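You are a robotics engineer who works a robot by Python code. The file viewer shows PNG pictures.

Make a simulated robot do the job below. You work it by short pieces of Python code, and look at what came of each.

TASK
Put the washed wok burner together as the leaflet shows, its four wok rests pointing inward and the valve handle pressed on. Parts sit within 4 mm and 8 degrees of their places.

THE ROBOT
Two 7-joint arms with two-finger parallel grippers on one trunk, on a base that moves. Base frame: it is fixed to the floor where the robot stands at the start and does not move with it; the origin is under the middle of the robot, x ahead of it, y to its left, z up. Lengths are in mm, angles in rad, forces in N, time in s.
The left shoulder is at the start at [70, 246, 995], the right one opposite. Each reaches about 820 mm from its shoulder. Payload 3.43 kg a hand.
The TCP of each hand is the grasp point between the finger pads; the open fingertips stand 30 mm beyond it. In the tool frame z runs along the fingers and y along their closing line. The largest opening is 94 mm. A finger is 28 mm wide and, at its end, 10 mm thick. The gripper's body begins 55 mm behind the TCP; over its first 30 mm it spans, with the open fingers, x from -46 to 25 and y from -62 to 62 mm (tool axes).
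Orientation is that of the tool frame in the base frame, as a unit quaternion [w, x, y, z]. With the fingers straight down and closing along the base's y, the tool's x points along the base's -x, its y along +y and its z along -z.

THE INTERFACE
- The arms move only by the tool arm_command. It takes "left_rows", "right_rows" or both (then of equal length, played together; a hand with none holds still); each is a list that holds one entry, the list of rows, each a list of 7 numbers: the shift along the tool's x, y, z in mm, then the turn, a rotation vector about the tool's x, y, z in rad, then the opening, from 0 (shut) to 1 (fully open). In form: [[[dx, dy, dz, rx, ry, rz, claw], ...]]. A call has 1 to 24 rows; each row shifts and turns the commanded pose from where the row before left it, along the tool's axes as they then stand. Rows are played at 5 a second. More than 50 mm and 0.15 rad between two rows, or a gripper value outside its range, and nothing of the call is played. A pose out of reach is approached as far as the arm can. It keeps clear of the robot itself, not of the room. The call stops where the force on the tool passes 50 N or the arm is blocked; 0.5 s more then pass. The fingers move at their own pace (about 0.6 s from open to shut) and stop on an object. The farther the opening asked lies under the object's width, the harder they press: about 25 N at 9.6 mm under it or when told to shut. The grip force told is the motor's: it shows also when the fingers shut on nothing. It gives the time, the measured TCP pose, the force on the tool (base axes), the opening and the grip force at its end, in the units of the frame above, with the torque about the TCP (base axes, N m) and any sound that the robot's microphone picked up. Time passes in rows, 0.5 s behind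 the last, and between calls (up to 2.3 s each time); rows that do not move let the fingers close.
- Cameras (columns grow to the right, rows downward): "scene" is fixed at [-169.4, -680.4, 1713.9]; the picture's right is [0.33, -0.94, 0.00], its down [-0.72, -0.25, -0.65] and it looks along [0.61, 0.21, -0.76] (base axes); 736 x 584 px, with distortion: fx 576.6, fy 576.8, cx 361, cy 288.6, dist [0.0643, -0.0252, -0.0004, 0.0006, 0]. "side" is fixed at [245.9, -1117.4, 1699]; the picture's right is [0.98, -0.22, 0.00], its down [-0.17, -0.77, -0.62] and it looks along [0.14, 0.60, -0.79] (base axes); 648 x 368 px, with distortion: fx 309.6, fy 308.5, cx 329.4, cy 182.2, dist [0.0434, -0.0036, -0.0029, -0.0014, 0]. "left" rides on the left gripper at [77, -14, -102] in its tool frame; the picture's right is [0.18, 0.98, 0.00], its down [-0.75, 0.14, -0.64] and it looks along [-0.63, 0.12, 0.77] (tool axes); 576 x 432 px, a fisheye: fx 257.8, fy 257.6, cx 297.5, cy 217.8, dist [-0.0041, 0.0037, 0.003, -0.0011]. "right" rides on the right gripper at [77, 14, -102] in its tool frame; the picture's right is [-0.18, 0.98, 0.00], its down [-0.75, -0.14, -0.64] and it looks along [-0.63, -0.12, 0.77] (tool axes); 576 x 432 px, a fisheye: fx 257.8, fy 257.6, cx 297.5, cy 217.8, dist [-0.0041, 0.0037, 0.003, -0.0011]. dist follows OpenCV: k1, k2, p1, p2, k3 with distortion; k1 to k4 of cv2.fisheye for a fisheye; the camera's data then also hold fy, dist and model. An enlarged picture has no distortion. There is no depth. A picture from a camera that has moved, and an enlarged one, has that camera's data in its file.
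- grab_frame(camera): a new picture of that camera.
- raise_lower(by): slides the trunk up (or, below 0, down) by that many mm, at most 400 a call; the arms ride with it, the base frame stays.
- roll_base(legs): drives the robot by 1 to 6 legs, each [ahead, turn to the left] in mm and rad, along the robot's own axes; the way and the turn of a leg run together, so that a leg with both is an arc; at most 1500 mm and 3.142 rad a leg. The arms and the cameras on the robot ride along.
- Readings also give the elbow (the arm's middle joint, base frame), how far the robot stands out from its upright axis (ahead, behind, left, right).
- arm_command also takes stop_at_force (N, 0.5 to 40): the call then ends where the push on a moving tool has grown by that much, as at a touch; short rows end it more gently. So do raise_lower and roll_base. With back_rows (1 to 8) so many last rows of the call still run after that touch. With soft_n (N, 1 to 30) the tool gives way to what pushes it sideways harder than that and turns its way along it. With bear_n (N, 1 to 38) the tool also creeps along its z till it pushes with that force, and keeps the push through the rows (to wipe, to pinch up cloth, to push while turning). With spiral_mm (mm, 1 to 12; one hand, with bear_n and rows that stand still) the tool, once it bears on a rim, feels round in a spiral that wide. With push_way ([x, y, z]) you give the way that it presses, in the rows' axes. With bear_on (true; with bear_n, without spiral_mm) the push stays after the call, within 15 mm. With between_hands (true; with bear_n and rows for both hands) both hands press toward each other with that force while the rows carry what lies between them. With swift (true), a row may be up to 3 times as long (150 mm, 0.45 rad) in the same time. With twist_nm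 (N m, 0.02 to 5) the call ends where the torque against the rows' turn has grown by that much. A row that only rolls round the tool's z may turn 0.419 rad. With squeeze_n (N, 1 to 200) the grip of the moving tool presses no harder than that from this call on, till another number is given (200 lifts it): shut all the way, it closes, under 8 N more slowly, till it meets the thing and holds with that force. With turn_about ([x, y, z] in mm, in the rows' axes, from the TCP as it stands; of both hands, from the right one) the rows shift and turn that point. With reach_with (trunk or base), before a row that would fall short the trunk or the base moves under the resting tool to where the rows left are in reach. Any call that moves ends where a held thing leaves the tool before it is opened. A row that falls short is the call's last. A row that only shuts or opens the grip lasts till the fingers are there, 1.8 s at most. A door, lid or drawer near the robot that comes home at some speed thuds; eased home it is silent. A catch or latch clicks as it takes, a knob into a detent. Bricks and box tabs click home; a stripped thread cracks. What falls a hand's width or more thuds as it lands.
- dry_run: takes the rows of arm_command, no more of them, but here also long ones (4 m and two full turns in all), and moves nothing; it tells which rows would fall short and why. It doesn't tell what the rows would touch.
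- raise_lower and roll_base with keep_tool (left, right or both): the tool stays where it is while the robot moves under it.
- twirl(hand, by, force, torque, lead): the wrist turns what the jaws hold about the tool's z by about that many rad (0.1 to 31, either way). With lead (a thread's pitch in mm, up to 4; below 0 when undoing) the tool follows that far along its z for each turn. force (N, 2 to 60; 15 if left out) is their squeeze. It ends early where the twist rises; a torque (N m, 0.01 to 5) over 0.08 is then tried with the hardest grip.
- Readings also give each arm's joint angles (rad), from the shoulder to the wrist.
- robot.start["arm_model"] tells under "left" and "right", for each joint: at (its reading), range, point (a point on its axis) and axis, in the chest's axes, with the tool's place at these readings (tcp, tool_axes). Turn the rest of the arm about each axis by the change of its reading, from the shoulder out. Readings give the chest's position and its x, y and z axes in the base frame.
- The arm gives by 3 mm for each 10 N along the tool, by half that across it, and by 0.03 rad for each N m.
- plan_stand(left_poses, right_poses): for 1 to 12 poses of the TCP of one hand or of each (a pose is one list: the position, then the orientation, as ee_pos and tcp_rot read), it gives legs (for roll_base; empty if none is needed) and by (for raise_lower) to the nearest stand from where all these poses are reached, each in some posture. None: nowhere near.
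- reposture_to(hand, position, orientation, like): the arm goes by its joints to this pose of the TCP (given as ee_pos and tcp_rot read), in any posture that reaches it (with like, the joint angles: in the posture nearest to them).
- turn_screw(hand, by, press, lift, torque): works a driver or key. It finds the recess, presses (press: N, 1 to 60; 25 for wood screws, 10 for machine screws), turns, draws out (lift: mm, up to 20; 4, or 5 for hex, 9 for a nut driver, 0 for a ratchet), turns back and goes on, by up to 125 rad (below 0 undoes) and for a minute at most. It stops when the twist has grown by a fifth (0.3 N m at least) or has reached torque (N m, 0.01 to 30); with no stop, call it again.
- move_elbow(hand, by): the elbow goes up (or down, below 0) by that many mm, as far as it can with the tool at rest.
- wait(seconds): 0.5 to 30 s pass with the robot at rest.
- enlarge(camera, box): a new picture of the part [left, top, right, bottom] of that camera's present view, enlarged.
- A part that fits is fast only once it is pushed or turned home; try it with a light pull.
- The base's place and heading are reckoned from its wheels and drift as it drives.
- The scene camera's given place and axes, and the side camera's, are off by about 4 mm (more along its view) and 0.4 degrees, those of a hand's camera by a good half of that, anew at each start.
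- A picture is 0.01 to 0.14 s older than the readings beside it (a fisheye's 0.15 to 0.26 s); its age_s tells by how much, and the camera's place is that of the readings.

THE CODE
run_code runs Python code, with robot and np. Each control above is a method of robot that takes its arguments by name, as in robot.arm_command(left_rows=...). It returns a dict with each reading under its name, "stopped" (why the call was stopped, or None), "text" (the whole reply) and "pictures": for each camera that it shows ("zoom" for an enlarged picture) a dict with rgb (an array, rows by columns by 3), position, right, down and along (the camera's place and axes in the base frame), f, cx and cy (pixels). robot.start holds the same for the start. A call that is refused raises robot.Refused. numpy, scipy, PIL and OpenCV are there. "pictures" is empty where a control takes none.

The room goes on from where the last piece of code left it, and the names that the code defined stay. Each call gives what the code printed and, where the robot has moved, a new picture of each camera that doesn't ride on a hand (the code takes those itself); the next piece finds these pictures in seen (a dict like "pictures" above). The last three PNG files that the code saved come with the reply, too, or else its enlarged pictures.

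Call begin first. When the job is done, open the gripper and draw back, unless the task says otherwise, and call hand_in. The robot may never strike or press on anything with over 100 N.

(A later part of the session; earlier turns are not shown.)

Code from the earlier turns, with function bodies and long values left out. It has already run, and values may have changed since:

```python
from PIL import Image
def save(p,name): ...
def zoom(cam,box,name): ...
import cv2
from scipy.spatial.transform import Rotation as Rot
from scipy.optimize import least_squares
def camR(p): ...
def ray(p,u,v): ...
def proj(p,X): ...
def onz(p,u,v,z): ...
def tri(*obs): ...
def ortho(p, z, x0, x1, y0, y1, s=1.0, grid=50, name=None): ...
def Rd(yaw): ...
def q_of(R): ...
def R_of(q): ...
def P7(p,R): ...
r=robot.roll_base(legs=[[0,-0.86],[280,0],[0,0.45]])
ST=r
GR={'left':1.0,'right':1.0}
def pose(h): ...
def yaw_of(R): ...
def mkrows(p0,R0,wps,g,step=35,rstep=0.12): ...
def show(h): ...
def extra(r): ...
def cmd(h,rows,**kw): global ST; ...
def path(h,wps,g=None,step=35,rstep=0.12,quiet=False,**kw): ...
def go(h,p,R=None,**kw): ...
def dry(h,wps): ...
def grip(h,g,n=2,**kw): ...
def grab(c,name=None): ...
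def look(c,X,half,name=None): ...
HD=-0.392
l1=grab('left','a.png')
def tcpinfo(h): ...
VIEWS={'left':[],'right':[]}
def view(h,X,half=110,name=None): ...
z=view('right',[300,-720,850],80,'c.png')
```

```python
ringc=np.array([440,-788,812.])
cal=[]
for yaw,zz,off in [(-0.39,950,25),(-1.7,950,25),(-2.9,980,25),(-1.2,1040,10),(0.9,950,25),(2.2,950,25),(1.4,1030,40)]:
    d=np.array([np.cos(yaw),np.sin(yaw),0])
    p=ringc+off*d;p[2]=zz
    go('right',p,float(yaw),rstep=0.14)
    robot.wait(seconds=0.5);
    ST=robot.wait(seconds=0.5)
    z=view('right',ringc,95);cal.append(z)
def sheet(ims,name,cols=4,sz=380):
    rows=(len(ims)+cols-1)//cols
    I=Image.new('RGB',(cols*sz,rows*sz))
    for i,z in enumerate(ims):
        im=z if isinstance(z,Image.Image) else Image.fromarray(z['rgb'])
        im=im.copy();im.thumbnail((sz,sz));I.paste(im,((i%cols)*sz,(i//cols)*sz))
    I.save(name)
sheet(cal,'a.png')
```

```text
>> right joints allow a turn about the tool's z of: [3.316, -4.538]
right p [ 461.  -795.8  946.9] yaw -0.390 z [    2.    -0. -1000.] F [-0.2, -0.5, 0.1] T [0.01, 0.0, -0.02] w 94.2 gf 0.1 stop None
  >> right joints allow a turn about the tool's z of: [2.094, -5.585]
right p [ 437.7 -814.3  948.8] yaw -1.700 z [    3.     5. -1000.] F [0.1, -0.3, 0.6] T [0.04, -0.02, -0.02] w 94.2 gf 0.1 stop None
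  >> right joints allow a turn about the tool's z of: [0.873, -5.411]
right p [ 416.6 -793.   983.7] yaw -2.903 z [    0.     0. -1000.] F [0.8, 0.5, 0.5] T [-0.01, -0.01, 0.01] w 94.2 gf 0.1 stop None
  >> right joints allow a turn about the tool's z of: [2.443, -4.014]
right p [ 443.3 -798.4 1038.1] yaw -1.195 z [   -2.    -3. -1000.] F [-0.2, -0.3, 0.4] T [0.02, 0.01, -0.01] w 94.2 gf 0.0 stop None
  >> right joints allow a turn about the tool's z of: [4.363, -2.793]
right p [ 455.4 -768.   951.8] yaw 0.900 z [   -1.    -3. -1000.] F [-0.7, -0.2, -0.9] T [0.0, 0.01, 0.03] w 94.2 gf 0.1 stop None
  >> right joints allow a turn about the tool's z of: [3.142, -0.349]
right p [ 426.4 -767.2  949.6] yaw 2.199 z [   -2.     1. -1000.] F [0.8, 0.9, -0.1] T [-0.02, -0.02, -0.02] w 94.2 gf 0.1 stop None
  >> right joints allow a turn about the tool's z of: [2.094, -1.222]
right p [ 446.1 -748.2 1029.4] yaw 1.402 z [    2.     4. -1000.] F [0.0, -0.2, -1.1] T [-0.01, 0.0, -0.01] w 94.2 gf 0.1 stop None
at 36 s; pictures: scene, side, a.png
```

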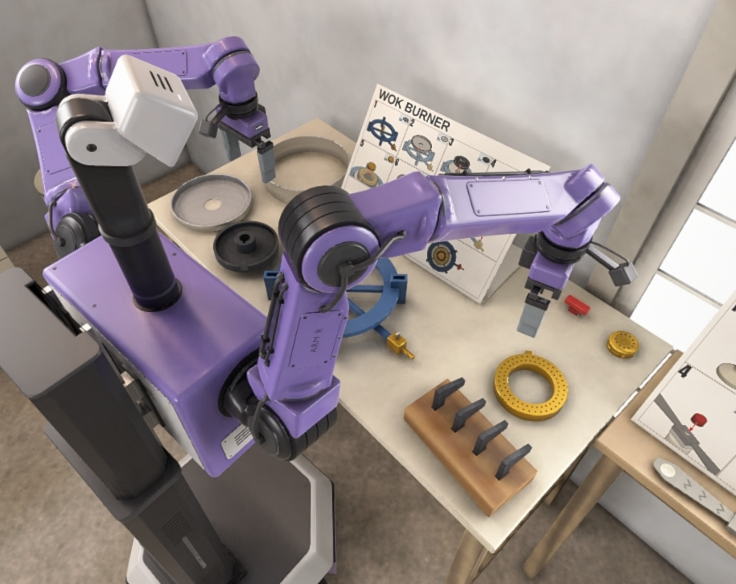

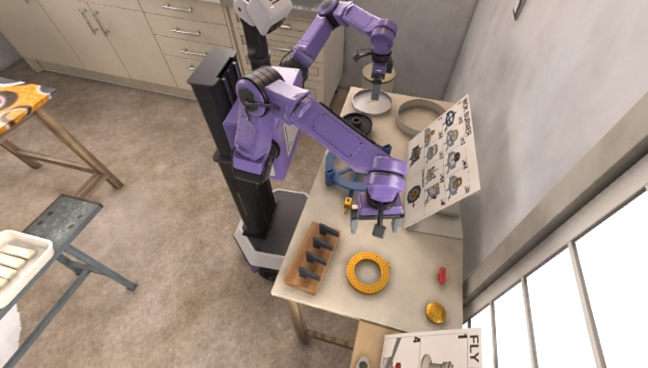

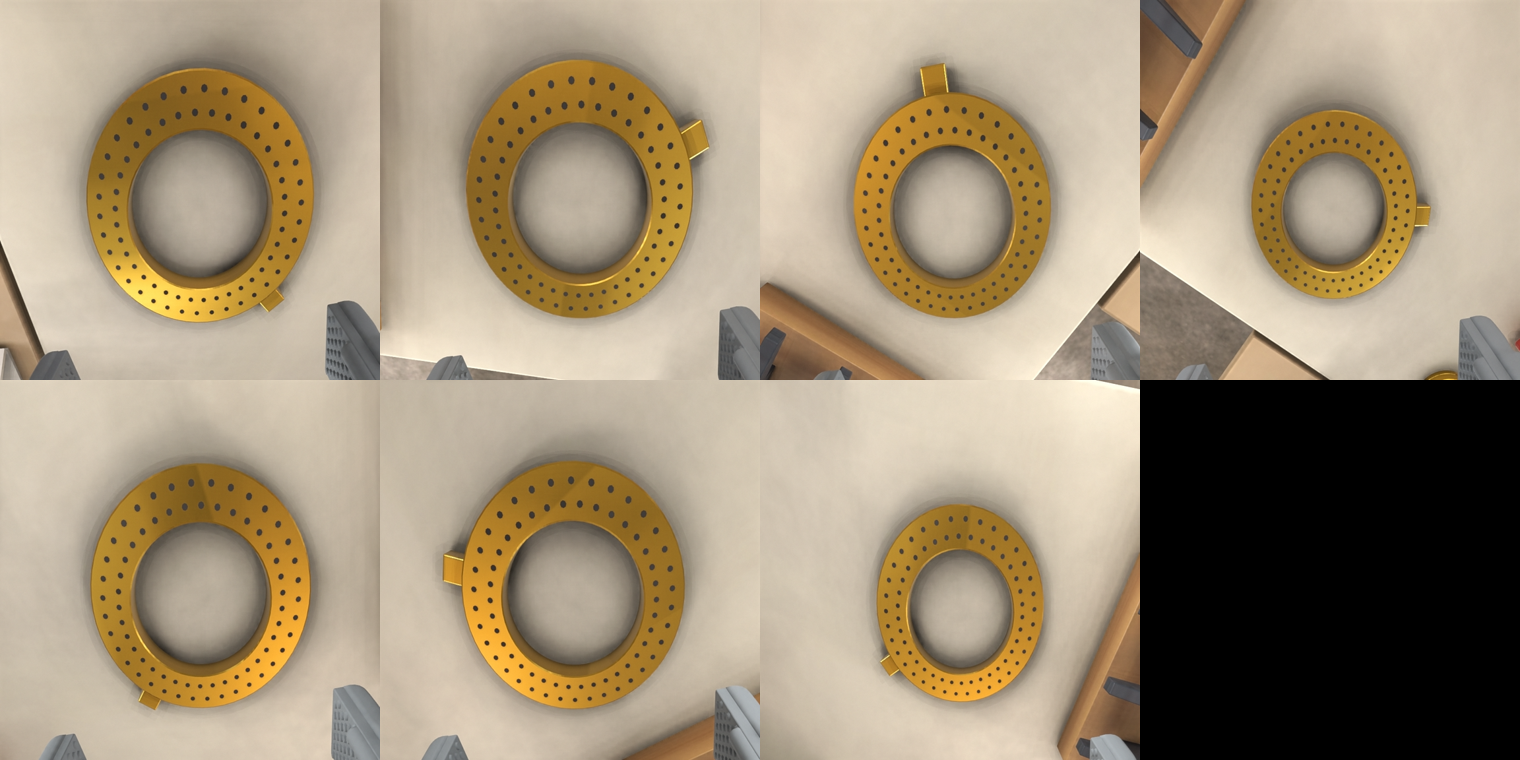

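```python
from scipy import ndimage as ndi
def dots(z):
    im=z['rgb'].astype(float);r=im[...,0]
    bg=cv2.morphologyEx(r.astype(np.uint8),cv2.MORPH_CLOSE,cv2.getStructuringElement(cv2.MORPH_ELLIPSE,(19,19))).astype(float)
    y=(im[...,0]-im[...,2]);yb=cv2.morphologyEx(np.clip(y,0,255).astype(np.uint8),cv2.MORPH_CLOSE,cv2.getStructuringElement(cv2.MORPH_ELLIPSE,(19,19))).astype(float)
    m=(y<0.5*yb)&(yb>70)&(r<0.8*bg)
    lab,n=ndi.label(m);out=[]
    for i in range(1,n+1):
        yy,xx=np.nonzero(lab==i)
        if 6<len(xx)<200: out.append((xx.mean(),yy.mean()))
    return np.array(out)
for z in cal:
    d=dots(z);P=np.array([onz(z,u,v,812) for u,v in d])
    rr=np.linalg.norm(P[:,:2]-np.median(P[:,:2],0),axis=1);k=(rr>35)&(rr<70)
    z['dots']=d[k];P=P[k];c=P.mean(0);rr=np.linalg.norm(P-c,axis=1)
    print(len(d),k.sum(),c,np.percentile(rr,[10,40,60,90]))
    ang=np.degrees(np.arctan2(P[:,1]-c[1],P[:,0]-c[0]));print(np.sort(ang[rr>rr.mean()])[:5],np.sort(ang[rr<rr.mean()])[:5])
    print('   cam in tool',z['R'].T@(z['position']-z['tcp']))
```

```text
73 73 [ 441.33 -782.78  812.  ] [45.91 47.3  54.63 56.03]
[-174.59 -164.75 -154.91 -145.02 -135.17] [-179.49 -169.69 -159.83 -150.07 -140.15]
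   cam in tool [  77.06   10.41 -103.05]
72 72 [ 444.31 -782.76  812.  ] [46.27 46.32 54.96 55.01]
[-174.56 -164.5  -154.62 -144.6  -134.55] [-179.55 -169.56 -159.49 -149.57 -139.53]
   cam in tool [  76.76   14.24 -102.95]
74 74 [ 443.7  -785.96  812.  ] [45.41 48.18 54.25 56.97]
[-174.27 -164.49 -154.89 -145.16 -135.4 ] [-179.05 -169.4  -159.8  -150.12 -140.46]
   cam in tool [  75.27   14.98 -102.37]
72 72 [ 441.69 -782.17  812.  ] [46.87 46.93 55.65 55.74]
[-174.54 -164.47 -154.52 -144.62 -134.6 ] [-179.56 -169.46 -159.58 -149.55 -139.55]
   cam in tool [  77.47   12.99 -102.82]
73 73 [ 439.44 -783.59  812.  ] [45.8  47.18 54.48 55.9 ]
[-174.41 -164.59 -154.73 -144.89 -135.02] [-179.31 -169.47 -159.61 -149.83 -140.03]
   cam in tool [  78.23   13.62 -102.06]
72 72 [ 439.84 -786.6   812.  ] [46.41 46.47 55.13 55.17]
[-174.53 -164.55 -154.53 -144.53 -134.54] [-179.55 -169.5  -159.5  -149.55 -139.51]
   cam in tool [  77.19   15.8  -101.4 ]
74 73 [ 440.02 -783.02  812.  ] [46.23 47.6  55.05 56.44]
[-174.37 -164.56 -154.69 -144.83 -134.94] [-179.23 -169.42 -159.68 -149.78 -139.97]
   cam in tool [  77.7    14.91 -102.95]
at 36 s; pictures: none, as the robot has not moved
```

```python
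for i in range(4):
    ST=robot.wait(seconds=0.5)
    p,R=pose('right');g=grab('right')
    print(p,ST['right_tcp_rot'],g['position'],g['along']*1000,g['right']*1000,ST['robot x, y, heading'],ST['chest position'],ST['right_joint angles'])
r=robot.grab_frame(camera='right');print(r.keys());print(r['text'])
```

```text
[ 446.3 -748.6 1028.1] [0.002, -0.646, 0.763, 0.001] [ 418.6 -823.2 1130.6] [ 222.7  605.8 -763.8] [-938.9  344.2   -0.8] [184.9, -208.7, -0.392] [183.5, -206.5, 995.5] [2.944, -0.019, -0.454, 1.655, 0.574, -1.573, -1.805]
[ 446.3 -748.6 1028.1] [0.002, -0.646, 0.763, 0.001] [ 418.6 -823.2 1130.7] [ 222.7  605.8 -763.9] [-938.9  344.2   -0.7] [184.9, -208.7, -0.392] [183.5, -206.5, 995.5] [2.944, -0.019, -0.454, 1.655, 0.574, -1.573, -1.805]
[ 446.3 -748.6 1028.1] [0.002, -0.646, 0.763, 0.001] [ 418.6 -823.1 1130.7] [ 222.7  605.7 -763.9] [-938.9  344.2   -0.8] [184.9, -208.7, -0.392] [183.5, -206.5, 995.5] [2.944, -0.019, -0.454, 1.655, 0.574, -1.573, -1.805]
[ 446.3 -748.6 1028.1] [0.002, -0.646, 0.763, 0.001] [ 418.6 -823.1 1130.7] [ 222.7  605.7 -763.9] [-938.9  344.2   -0.8] [184.9, -208.7, -0.392] [183.5, -206.5, 995.5] [2.944, -0.019, -0.454, 1.655, 0.574, -1.573, -1.805]
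dict_keys(['stopped', 'text', 'taken', 'pictures'])
taken
at 38 s; pictures: scene, side
```

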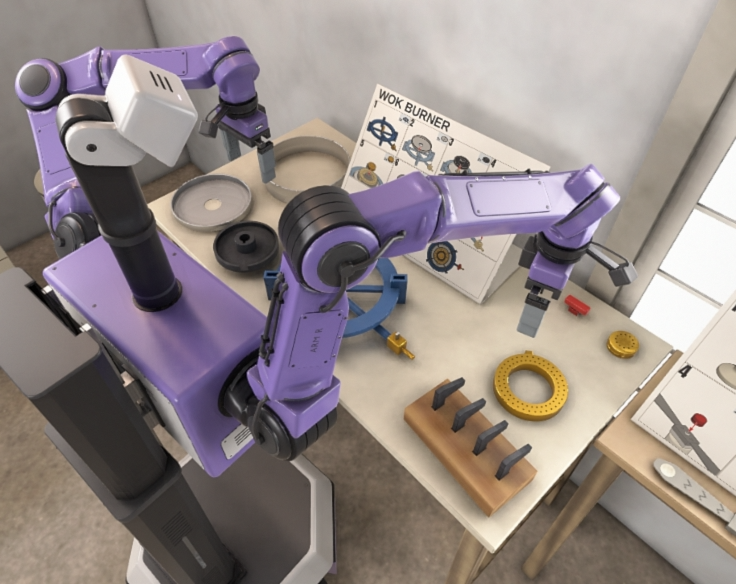

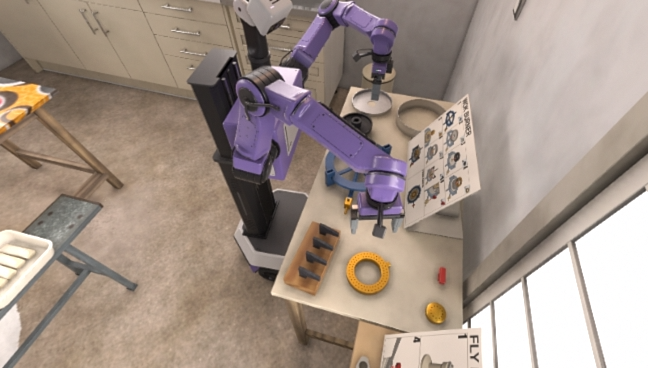

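```python
def corr(z,x):
    R=camR(z);o=dict(z)
    Rn=Rot.from_rotvec(x[3:6]).as_matrix()@R
    o['position']=np.array(z['position'])+R.T@x[:3];o['right'],o['down'],o['along']=Rn
    return o
def ringpts(c,r1,r2,a0,tilt=(0,0)):
    a=a0+np.radians(10)*np.arange(36)
    P=np.r_[np.c_[r2*np.cos(a),r2*np.sin(a),0*a],np.c_[r1*np.cos(a+np.radians(5)),r1*np.sin(a+np.radians(5)),0*a]]
    return P+c
for z in cal:
    P=np.array([onz(z,u,v,812) for u,v in z['dots']])
    c=np.array([441.5,-784,812])
    for it in range(4):
        M=ringpts(c,46.4,55.1,np.radians(5.45));D=np.linalg.norm(P[:,None]-M[None],axis=2);j=D.argmin(1);k=D.min(1)<4.5
        c=c+(P[k]-M[j[k]]).mean(0)
    k=D.min(1)<1.5;z['uv']=z['dots'][k];z['j']=j[k];print(k.sum(),c)
def res(x):
    M=ringpts(x[6:9],x[9],x[10],x[11]);o=[]
    for z in cal: o.append((proj(corr(z,x),M[z['j']])+x[12]-z['uv']).ravel())
    return np.r_[np.concatenate(o),x[:3]/2.3*0.5,x[3:6]/0.004*0.5,x[12]*5]
s=least_squares(res,np.r_[np.zeros(6),441.5,-784,812,46.4,55.1,np.radians(5.45),0],x_scale='jac')
print(s.x[:3],s.x[3:6]*1000,s.x[6:],np.sqrt(np.mean(s.fun**2)))
XC={'right':s.x[:6].copy(),'left':np.zeros(6)}
for z in cal:
    zc=corr(z,s.x);P=np.array([onz(zc,u,v,s.x[8]) for u,v in z['uv']]);print((P-ringpts(s.x[6:9],*s.x[9:12])[z['j']]).mean(0))
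```

```text
72 [ 440.47 -782.85  812.  ]
72 [ 444.31 -782.76  812.  ]
72 [ 442.04 -786.26  812.  ]
72 [ 441.69 -782.17  812.  ]
72 [ 438.62 -783.83  812.  ]
72 [ 439.84 -786.6   812.  ]
72 [ 439.18 -783.27  812.  ]
[ -3.94  28.15 -39.61] [  3.5  -20.46  21.64] [ 441.08 -783.91  840.14   50.31   59.74    0.12   -0.15] 1.1398554365742126
[-0.16 -0.99  0.  ]
[ 0.59  0.47 -0.  ]
[-0.29 -0.17 -0.  ]
[-0.25  0.66  0.  ]
[-0.02  0.09  0.  ]
[-0.16 -0.06  0.  ]
[ 0.27 -0.01 -0.  ]
at 38 s; pictures: none, as the robot has not moved
```

```python
M=ringpts(np.array([441.2,-784,812]),46.4,55.1,np.radians(5.45))
for z in cal:
    f=lambda x:(proj(corr(z,x),M[z['j']])-z['uv']).ravel()
    s=least_squares(f,np.zeros(6),x_scale='jac');zc=corr(z,s.x)
    print('rms %.2f'%np.sqrt(np.mean(s.fun**2)),'dcam',s.x[:3],s.x[3:]*1000,'| in tool',z['R'].T@(zc['position']-z['tcp']),'world d',zc['position']-z['position'], z['f'],z['cx'],z['cy'])
```

```text
rms 0.08 dcam [-0.45  0.41  1.6 ] [0.43 0.02 0.86] | in tool [  75.82    9.72 -102.08] world d [ 0.88 -1.11 -0.96] 592.6 292.9 637.5
rms 0.08 dcam [-2.22  1.39  0.67] [2.21 1.24 0.69] | in tool [  75.69   11.79 -103.33] world d [-2.57 -0.75  0.37] 588.3 313.5 644.5
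rms 0.08 dcam [-2.   -0.35  2.12] [-0.1   2.27 -1.48] | in tool [  74.56   12.82 -100.52] world d [-1.21  1.93 -1.84] 575.1 306.7 664.1
rms 0.09 dcam [-1.23 -0.21  4.29] [-0.75 -1.15 -0.68] | in tool [ 75.14  11.3  -99.4 ] world d [-0.73 -2.8  -3.41] 579.2 286.2 656.0
rms 0.07 dcam [-1.73  1.35  1.52] [-0.35 -0.09  0.95] | in tool [  76.58   11.55 -101.76] world d [ 2.65  0.   -0.3 ] 588.9 303.2 642.4
rms 0.07 dcam [-2.2   1.02  1.24] [ 1.01  0.67 -0.06] | in tool [  76.04   13.35 -101.1 ] world d [ 1.31  2.37 -0.29] 588.9 306.7 644.0
rms 0.10 dcam [-2.96 -1.    3.32] [-2.82 -1.93 -1.32] | in tool [ 76.91  11.75 -99.77] world d [ 3.25  0.27 -3.18] 545.9 313.8 704.4
at 38 s; pictures: none, as the robot has not moved
```

```python
def nominal(h):
    s=1 if h=='right' else -1
    t=np.array([77,14*s,-102.]);az=np.arctan2(14,77)*s
    return t,az
Rs=[z['R'].T@camR(z).T for z in cal]
Rm=Rot.from_matrix(Rs).mean();print(Rm.as_matrix().T*1000);print([ (Rm.inv()*Rot.from_matrix(r)).as_rotvec()*1000 for r in Rs])
print(np.mean([z['R'].T@(z['position']-z['tcp']) for z in cal],0))
def camnom(h):
    s=1 if h=='right' else -1;az=0.1825*s;ti=np.radians(39.9)
    e=np.array([np.cos(az),np.sin(az),0]);rt=np.array([-np.sin(az),np.cos(az),0]);zz=np.array([0,0,1.])
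    return np.array([77,14*s,-102.]),np.array([rt,-e*np.cos(ti)-zz*np.sin(ti),-e*np.sin(ti)+zz*np.cos(ti)])
print(camnom('right')[1]*1000)
def res(x):
    M=ringpts(x[6:9],x[9],x[10],x[11]);o=[];t,Rc=camnom('right')
    for i,z in enumerate(cal):
        n=x[13+6*i:19+6*i];zn=corr(z,n)
        o.append((proj(corr(zn,x),M[z['j']])+x[12]-z['uv']).ravel()/0.15)
        o.append(n[:3]/0.7);o.append(n[3:]/0.0013)
        Rt=camR(zn).T@Rc;pt=zn['position']-Rt@t
        o.append((pt-z['tcp'])/0.9);o.append(Rot.from_matrix(Rt.T@z['R']).as_rotvec()/0.003)
    return np.r_[np.concatenate(o),x[:3]/1.5,x[3:6]/0.003,x[12]/0.4]
s=least_squares(res,np.r_[np.zeros(6),441.5,-784,812,46.4,55.1,np.radians(5.45),0,np.zeros(6*len(cal))],x_scale='jac')
sd=np.sqrt(np.diag(np.linalg.inv(s.jac.T@s.jac)))
print(s.x[:3],s.x[3:6]*1000,s.x[6:13]);print(sd[:3],sd[3:6]*1000,sd[6:13])
print(s.x[13:].reshape(-1,6)*[1,1,1,1000,1000,1000])
XC['right']=s.x[:6].copy()
```

```text
[[-184.92  982.75   -0.94]
 [-753.46 -142.4  -641.89]
 [-630.95 -117.99  766.8 ]]
[array([ 0.59, -0.7 ,  1.23]), array([ 2.55,  1.21, -0.67]), array([ 0.27,  1.73, -0.78]), array([-2.53, -1.69,  0.34]), array([-0.25, -0.34,  1.01]), array([-0.45,  0.59, -0.03]), array([-0.18, -0.8 , -1.1 ])]
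[  77.1    13.85 -102.51]
[[-181.49  983.39    0.  ]
 [-754.42 -139.23 -641.45]
 [-630.8  -116.42  767.17]]
[-1.66 -0.18 -0.15] [-0.47  0.85  0.37] [ 441.3  -783.59  803.44   48.1    57.12    0.1    -0.28]
[0.28 1.01 1.17] [0.62 1.96 2.31] [0.22 0.22 2.15 0.26 0.31 0.   0.09]
[[ 1.45 -0.82  0.42 -0.06 -0.83  1.22]
 [-0.43  0.26 -0.57  1.41  0.44  1.08]
 [-0.45 -0.74  0.02 -0.32  1.56 -0.99]
 [ 0.77  0.08  0.26 -0.68 -1.28  0.19]
 [ 0.22  0.4   0.42 -0.39 -0.75  1.42]
 [-0.55  0.11  0.25  0.53  0.06  0.46]
 [-0.39 -0.19  0.32 -1.51 -1.1   0.3 ]]
at 38 s; pictures: none, as the robot has not moved
```

```python
EST={}
def meas(h):
    p,R=pose(h);g=robot.grab_frame(camera=h)['pictures'][h];t,Rc=camnom(h)
    Rt=camR(g).T@Rc;pt=g['position']-Rt@t
    Rf=Rt@Rot.from_rotvec(0.3*Rot.from_matrix(Rt.T@R).as_rotvec()).as_matrix()
    return 0.55*pt+0.45*p,Rf
def sync(h):
    p,R=meas(h);EST[h]=dict(p=p,R=R,v=0.35)
def upd(h,p,R,dist):
    e=EST[h];v=e['v']+0.01+0.3*min(dist/150,2);pm,Rm=meas(h)
    if np.linalg.norm(pm-p)>3.0 or Rot.from_matrix(R.T@Rm).magnitude()>0.015:
        print('  [resync',h,pm-p,Rot.from_matrix(R.T@Rm).as_rotvec()*1000,']');EST[h]=dict(p=pm,R=Rm,v=0.35);return
    k=v/(v+0.35);e['inn']=pm-p
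    e['p']=p+k*(pm-p);e['R']=R@Rot.from_rotvec(k*Rot.from_matrix(R.T@Rm).as_rotvec()).as_matrix();e['v']=v*(1-k)
def show(h):
    e=EST[h];p,R=e['p'],e['R']
    print(h,'p',p,'raw',ST[h+'_ee_pos'],'yaw %.3f'%yaw_of(R),'z',(R[:2,2]*1000).round(0),'F',ST[h+'_contact_force'],'T',ST[h+'_torque'],'w',ST[h+'_gripper_width'],'gf',ST[h+'_gripper_force'],'stop',ST['stopped'])
def path(h,wps,g=None,step=35,rstep=0.12,quiet=False,hold=0,**kw):
    if g is not None: GR[h]=g
    p0,R0=EST[h]['p'],EST[h]['R']
    wps=[(np.array(p,float),Rd(R) if isinstance(R,(int,float)) else R) for p,R in wps]
    rows=mkrows(p0,R0,wps,GR[h],step,rstep)+[[0,0,0,0,0,0,GR[h]]]*hold
    r=cmd(h,rows,**kw)
    R1=R0
    for _,R in wps:
        if R is not None: R1=R
    if r['stopped'] or 'bear_n' in kw or 'soft_n' in kw: sync(h)
    else: upd(h,wps[-1][0],R1,np.linalg.norm(wps[-1][0]-p0)+150*Rot.from_matrix(R0.T@R1).magnitude())
    if not quiet: show(h)
    return r
def go(h,p,R=None,**kw): return path(h,[(p,R)],**kw)
def rel(h,d,**kw): return path(h,[(EST[h]['p']+np.array(d,float),None)],**kw)
def view(h,X,half=110,name=None):
    z=look(h,X,half,name);z['raw']=dict(position=z['position'],right=z['right'],down=z['down'],along=z['along'])
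    e=EST[h];t,Rc=camnom(h);z['tcp']=e['p'].copy();z['R']=e['R'].copy();z['hand']=h
    z['position']=e['p']+e['R']@t;z['right'],z['down'],z['along']=Rc@e['R'].T
    z['cx']-=0.3;z['cy']-=0.3
    z['nom']=dict(z);z=corr(z,XC[h]);VIEWS[h].append(z);return z
def rawview(h,name=None):
    z=grab(h,name);e=EST[h];t,Rc=camnom(h);z['tcp']=e['p'].copy();z['R']=e['R'].copy();z['hand']=h
    z['position']=e['p']+e['R']@t;z['right'],z['down'],z['along']=Rc@e['R'].T
    return corr(z,XC[h])
sync('left');sync('right')
go('left',[740,-10,960],-0.2,hold=1)
tv1=view('left',[700,10,800],125,'a.png')
go('right',[440,-700,1000],HD)
go('right',[545,-400,1000],HD,hold=1)
print(ST['right_joint angles'],ST['left_joint angles'])
fv1=view('right',[526,-385,850],150,'b.png')
```

```text
>> left hand out of reach, approached as far as the arm can: row 3 (row 3: joint 7 at its end (1 is at the shoulder); short by 21.0 mm and 0.017 rad) | left joints allow a turn about the tool's z of: [0.0, -5.934]
  [resync left [-59.97 -87.87  25.69] [  4.77  -3.36 108.13] ]
left p [680.03 -97.87 985.69] raw [680.1, -97.6, 985.5] yaw -0.308 z [ 2. -5.] F [0.2, 0.4, -0.5] T [-0.01, -0.02, -0.01] w 93.9 gf 0.0 stop None
  >> right joints allow a turn about the tool's z of: [0.0, -2.793]
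right p [ 440.67 -700.76 1000.1 ] raw [441.2, -700.8, 1001.0] yaw -0.398 z [-0. -3.] F [1.2, 0.2, -0.7] T [0.0, 0.0, -0.02] w 94.2 gf 0.0 stop None
  >> right hand out of reach, approached as far as the arm can: row 1 (row 1: the arm would meet the robot's body; short by 8.0 mm and 0.0 rad) | right joints allow a turn about the tool's z of: [0.0, -2.793]
  [resync right [ -97.29 -279.84    1.57] [ 5.58 -0.65  6.29] ]
right p [ 447.71 -679.84 1001.57] raw [448.8, -679.0, 1001.6] yaw -0.398 z [-2. -5.] F [-0.4, -0.5, 0.1] T [0.05, 0.01, -0.02] w 94.2 gf 0.0 stop None
[2.96, -0.347, -0.497, 1.892, 0.846, -1.511, -0.147] [2.902, 0.972, 0.569, 1.986, 1.6, 1.892, -3.007]
at 44 s; pictures: scene, side, a.png, b.png
```

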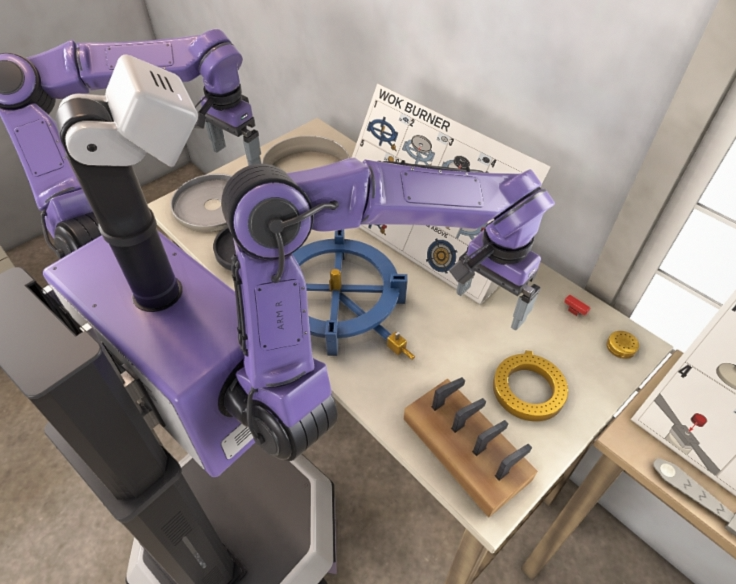

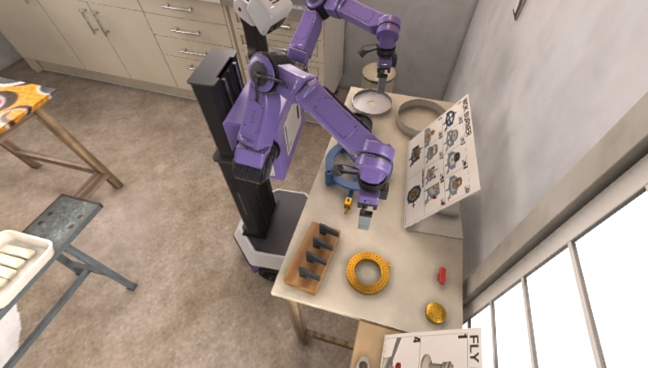

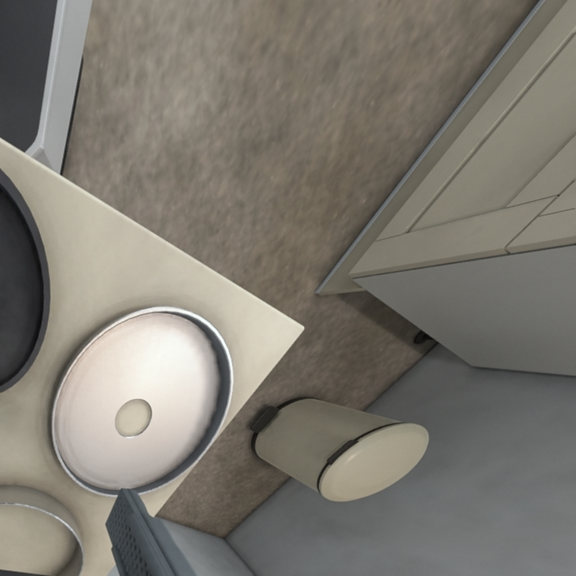

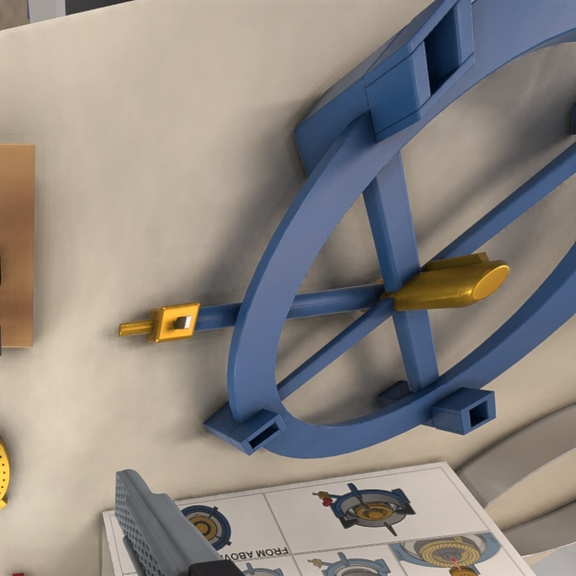

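```python
AM=robot.start['arm_model']
def chest():
    return np.array(ST['chest position'],float),np.array(ST['chest axes'],float).T
def fk(h,q,world=True):
    m=AM[h];R=np.eye(3);t=np.zeros(3);pts=[]
    for i in range(7):
        a=np.array(m['axis'][i]);a=a/np.linalg.norm(a);c=np.array(m['point'][i])
        pts.append(R@c+t)
        Ri=Rot.from_rotvec(a*(q[i]-m['at'][i])).as_matrix()
        t=R@(c-Ri@c)+t;R=R@Ri
    p=R@np.array(m['tcp'])+t;Rt=R@np.array(m['tool_axes']).T;pts=np.array(pts)
    if world:
        cp,cR=chest();return cR@p+cp,cR@Rt,pts@cR.T+cp
    return p,Rt,pts
for h in ['left','right']:
    p,R,pts=fk(h,ST[h+'_joint angles']);print(p,EST[h]['p'],yaw_of(R),pts[3],ST[h+'_elbow'])
def ik(h,p,R,q0,w=0.02):
    lo,hi=np.array(AM[h]['range']).T;q0=np.clip(q0,lo+0.021,hi-0.021)
    def f(q):
        pp,RR,_=fk(h,q);return np.r_[(pp-p)/100,Rot.from_matrix(R.T@RR).as_rotvec()*2,w*(q-q0)]
    s=least_squares(f,q0,bounds=(lo+0.02,hi-0.02),max_nfev=60);return s.x,np.linalg.norm(s.fun[:6])*100
def iks(h,p,R,n=30,seed=0):
    rng=np.random.default_rng(seed);lo,hi=np.array(AM[h]['range']).T;out=[]
    for i in range(n):
        q0=np.r_[2.3,0.9,0.9,1.7,0,0,0]+np.r_[rng.normal(size=4)*0.3,rng.uniform(-2.5,2.5,3)]
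        q,e=ik(h,np.array(p,float),R,q0,0.005)
        if e<1: out.append((np.min(np.minimum(q-lo,hi-q)),q,fk(h,q)[2][3]))
    out.sort(key=lambda o:-o[0]);return out
for h,p in [('left',[640,-150,950]),('right',[500,-500,950])]:
    for o in iks(h,p,Rd(HD),14): print(h,'%.2f'%o[0],o[1],o[2])
```

```text
[679.63 -97.96 985.88] [680.03 -97.87 985.69] -0.30947680434306335 [ 491.85  181.22 1161.03] [494.7, 180.7, 1159.5]
[ 447.82 -678.75 1001.91] [ 447.71 -679.84 1001.57] -0.3957186878263687 [ 256.55 -411.36 1263.36] [258.0, -410.0, 1264.1]
left 0.40 [ 2.36  1.08  1.16  2.11 -0.44 -2.02  1.65] [ 547.89  170.74 1101.98]
left 0.16 [ 2.29  1.09  1.24  2.11  1.31  2.06 -2.84] [ 552.41  170.77 1092.73]
left 0.02 [ 2.95  0.72  0.47  2.11  1.93  1.53 -2.87] [ 476.27  134.08 1212.85]
left 0.02 [ 2.95  0.72  0.47  2.11 -0.32 -1.53  1.17] [ 476.26  134.05 1212.87]
left 0.02 [1.37 1.   2.24 2.11 0.47 2.84 2.98] [593.15 141.18 979.35]
left 0.02 [ 2.95  0.72  0.47  2.11 -0.32 -1.53  1.17] [ 476.26  134.05 1212.88]
left 0.02 [ 2.95  0.72  0.47  2.11 -0.32 -1.53  1.17] [ 476.26  134.05 1212.88]
left 0.02 [ 2.95  0.72  0.47  2.11 -0.32 -1.53  1.17] [ 476.26  134.04 1212.88]
left 0.02 [ 2.95  0.72  0.47  2.11 -0.32 -1.53  1.17] [ 476.26  134.05 1212.88]
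left 0.02 [ 2.95  0.72  0.47  2.11 -0.32 -1.53  1.17] [ 476.26  134.04 1212.88]
right 0.47 [ 2.48  0.77  1.03  2.05 -0.42 -1.74  1.6 ] [ 223.02 -688.37 1163.66]
right 0.36 [ 2.11  0.86  1.44  2.05  1.32  2.03 -2.64] [ 246.73 -716.6  1099.43]
right 0.18 [ 2.78  0.56  0.69  2.05 -0.27 -1.48  1.29] [ 203.34 -631.66 1226.12]
right 0.18 [ 2.79  0.56  0.68  2.05 -0.27 -1.47  1.29] [ 202.93 -629.74 1227.62]
right 0.13 [ 2.83  0.51  0.63  2.05 -0.23 -1.43  1.22] [ 200.32 -616.05 1237.49]
right 0.12 [ 2.85  0.49  0.62  2.05  2.12  1.42 -2.74] [ 199.79 -611.9  1240.2 ]
right 0.06 [ 2.91  0.41  0.54  2.05 -0.13 -1.35  1.1 ] [ 196.56 -587.17 1254.37]
right 0.02 [ 2.95  0.34  0.49  2.05 -0.07 -1.32  1.02] [ 195.14 -568.97 1262.7 ]
right 0.02 [ 2.95  0.34  0.49  2.05 -0.07 -1.32  1.02] [ 195.14 -568.98 1262.7 ]
right 0.02 [ 2.95  0.34  0.49  2.05 -0.07 -1.32  1.02] [ 195.14 -568.97 1262.7 ]
at 44 s; pictures: none, as the robot has not moved
```

```python
def repost(h,p,R,like):
    global ST
    if isinstance(R,(int,float)): R=Rd(R)
    q,e=ik(h,np.array(p,float),R,np.array(like,float));print('ik',q,e)
    ST=robot.reposture_to(hand=h,position=[float(x) for x in p],orientation=q_of(R),like=[float(x) for x in q]);extra(ST)
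    sync(h);show(h);print(ST[h+'_joint angles'],ST[h+'_elbow'])
go('left',[640,-120,1120],0.0)
repost('left',[640,-100,1120],HD,[2.5,1.08,1.0,2.11,-0.44,-2.02,1.65])
rel('right',[0,0,60])
repost('right',[450,-680,1060],HD,[2.48,0.9,1.03,1.8,-0.42,-1.9,1.4])
sync('left')
```

```text
>> left joints allow a turn about the tool's z of: [0.0, -6.109]
left p [ 639.34 -120.13 1121.63] raw [638.6, -120.7, 1123.0] yaw -0.002 z [1. 3.] F [0.7, -0.3, 0.3] T [0.0, 0.02, -0.06] w 93.9 gf 0.1 stop None
ik [ 2.89  0.92  0.91  1.77  0.17 -2.46  1.68] 0.03892088628392747
left p [ 639.39 -100.08 1120.34] raw [640.6, -99.9, 1120.0] yaw -0.388 z [3. 1.] F [-0.5, 0.1, 0.6] T [0.0, -0.04, -0.02] w 93.9 gf 0.0 stop None
[2.887, 0.92, 0.918, 1.766, 0.168, -2.466, 1.688] [487.2, 168.8, 1178.9]
  >> right hand out of reach, approached as far as the arm can: row 1 (row 1: the arm would meet the robot's body; short by 28.0 mm and 0.0 rad) | right joints allow a turn about the tool's z of: [0.0, -2.793]
  [resync right [  1.11   0.8  -59.13] [-2.37  1.06  0.84] ]
right p [ 448.83 -679.04 1002.44] raw [449.8, -678.8, 1002.9] yaw -0.399 z [-2. -3.] F [-0.3, 0.5, 0.1] T [0.0, -0.04, -0.01] w 94.2 gf 0.1 stop None
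ik [ 2.78  1.04  0.84  1.74 -0.12 -2.35  1.44] 0.02126658043950068
right p [ 450.11 -681.09 1059.22] raw [451.1, -680.0, 1058.7] yaw -0.396 z [-1. -1.] F [-0.1, -0.3, -0.7] T [0.04, -0.02, -0.02] w 94.2 gf 0.1 stop None
[2.815, 1.023, 0.785, 1.744, -0.12, -2.314, 1.407] [130.9, -708.0, 1147.5]
at 55 s; pictures: scene, side
```

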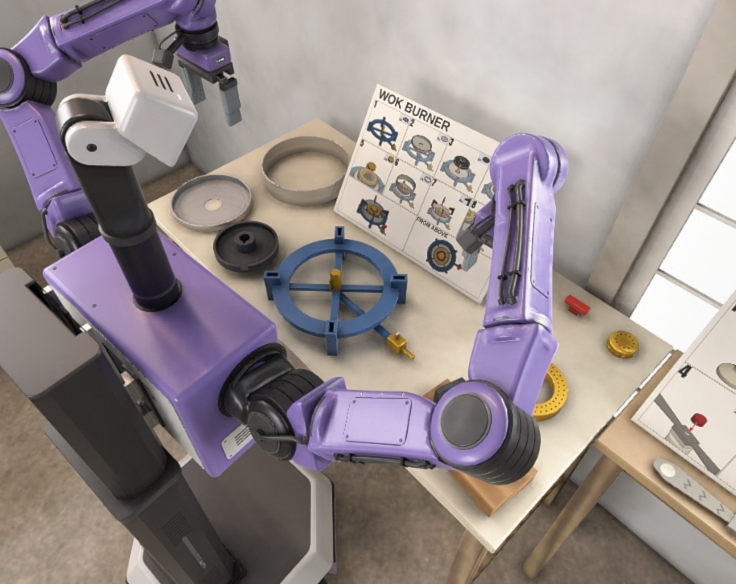

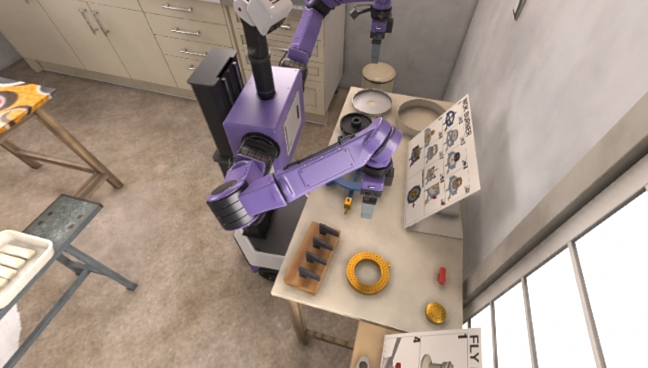

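```python
_path=path
def dry(h,wps,pr=True):
    wps=[(np.array(p,float),Rd(R) if isinstance(R,(int,float)) else R) for p,R in wps]
    rows=mkrows(EST[h]['p'],EST[h]['R'],wps,GR[h],150,0.5)
    r=robot.dry_run(**{h+'_rows':[rows[:24]]})
    if pr: print(r['text'])
    return r['text']
def path(h,wps,check=True,**kw):
    if check:
        t=dry(h,wps,False)
        if 'every row is in reach' not in t: raise RuntimeError(t)
    r=_path(h,wps,**kw)
    if 'out of reach' in r['text']: raise RuntimeError('fell short')
    return r
def extra(r):
    ls=[l for l in r['text'].split('\n') if not any(l.startswith(k) for k in ['time_s','left_','right_','trunk travel','robot x','stands out','chest ','left joints allow','right joints allow'])]
    if ls: print('  >>',' | '.join(ls))
go('left',[740,-10,960],HD,hold=1)
tv1=view('left',[700,10,800],125,'a.png')
go('right',[545,-400,1000],HD,hold=1)
print(ST['right_joint angles'],ST['left_joint angles'])
fv1=view('right',[526,-385,850],150,'b.png')
fv1b=view('right',[526,-385,870],45,'c.png')
```

```text
left p [739.92  -9.82 958.64] raw [740.3, -10.5, 958.1] yaw -0.391 z [-0.  0.] F [-0.3, -0.2, 0.1] T [0.0, -0.03, 0.01] w 93.9 gf 0.0 stop None
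right p [ 543.88 -398.98 1001.59] raw [543.9, -398.4, 1002.2] yaw -0.393 z [ 2. -1.] F [-0.8, 0.5, -1.4] T [-0.02, -0.03, -0.01] w 94.2 gf 0.1 stop None
[2.515, 0.394, 1.126, 1.778, -0.201, -1.735, 1.656] [2.557, 1.314, 0.904, 1.845, -0.464, -2.255, 1.299]
at 59 s; pictures: scene, side, a.png, b.png, c.png
```

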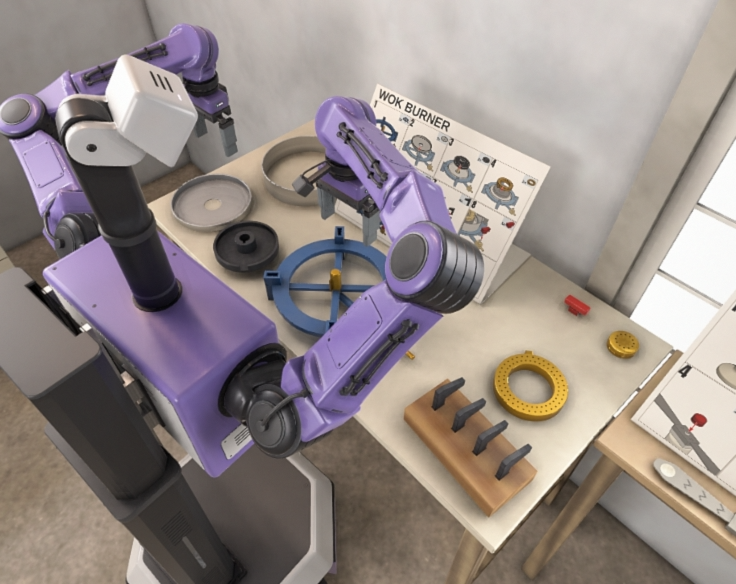

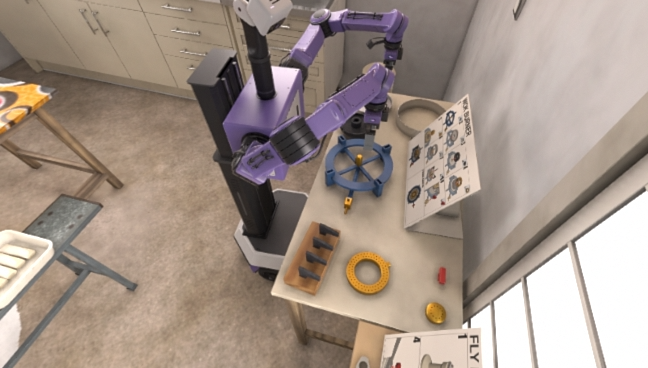

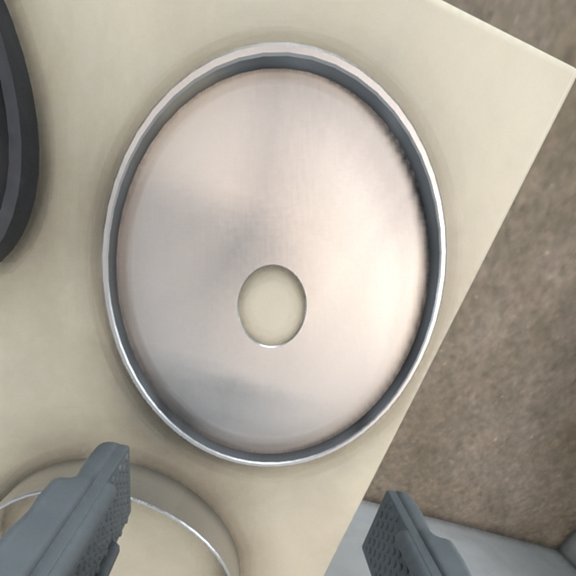

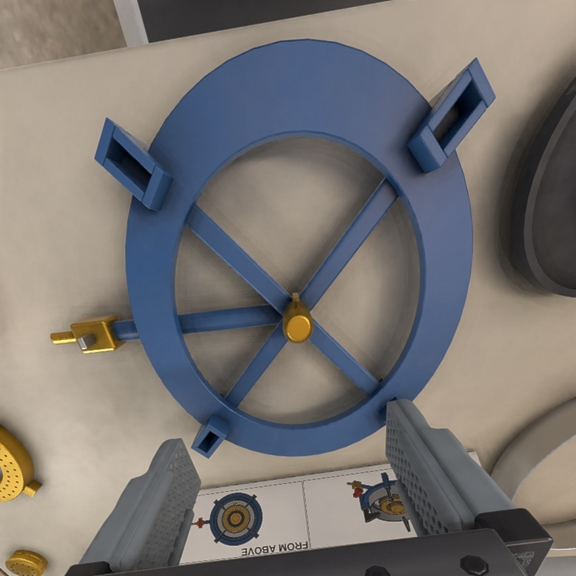

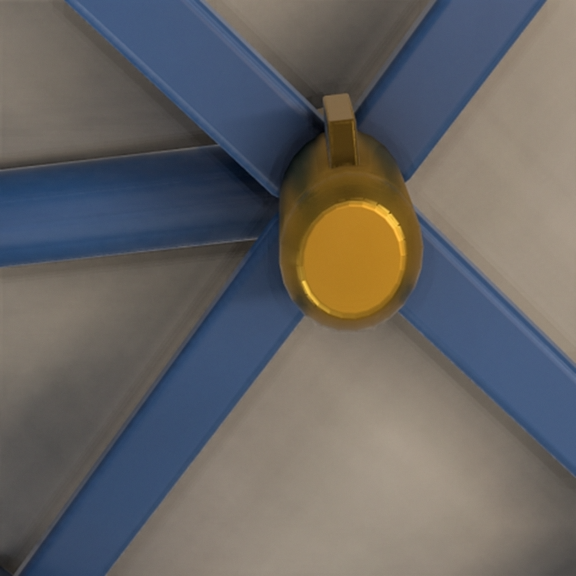

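```python
C0=np.array([526,-381,850.])
FV=[fv1]
for yaw,p in [(0.6,[545,-370,990]),(1.2,[520,-440,990]),(-1.5,[530,-400,990]),(-0.39,[610,-420,1000])]:
    go('right',p,yaw,hold=2,rstep=0.14)
    FV.append(view('right',C0,150))
print(ST['right_joint angles'])
sheet(FV[1:],'a.png',2,576)
```

```text
right p [ 544.7  -369.01  990.06] raw [544.4, -368.4, 989.5] yaw 0.604 z [2. 0.] F [0.0, 0.3, -0.4] T [-0.01, 0.0, 0.04] w 94.2 gf 0.1 stop None
right p [ 519.94 -441.45  989.88] raw [520.2, -442.8, 989.5] yaw 1.200 z [2. 3.] F [0.0, -0.4, 0.1] T [0.03, 0.03, -0.02] w 94.2 gf 0.1 stop None
right p [ 530.25 -399.27  989.08] raw [530.9, -399.1, 989.1] yaw -1.505 z [-5.  2.] F [0.1, 0.2, 0.0] T [0.0, 0.01, -0.01] w 94.2 gf 0.1 stop None
right p [ 609.54 -420.36 1000.35] raw [610.5, -419.4, 1000.8] yaw -0.388 z [-3. -2.] F [0.1, 0.6, -0.2] T [-0.02, -0.04, 0.03] w 94.2 gf 0.1 stop None
[2.361, 0.295, 1.136, 1.496, -0.232, -1.838, 1.58]
at 70 s; pictures: scene, side, a.png
```

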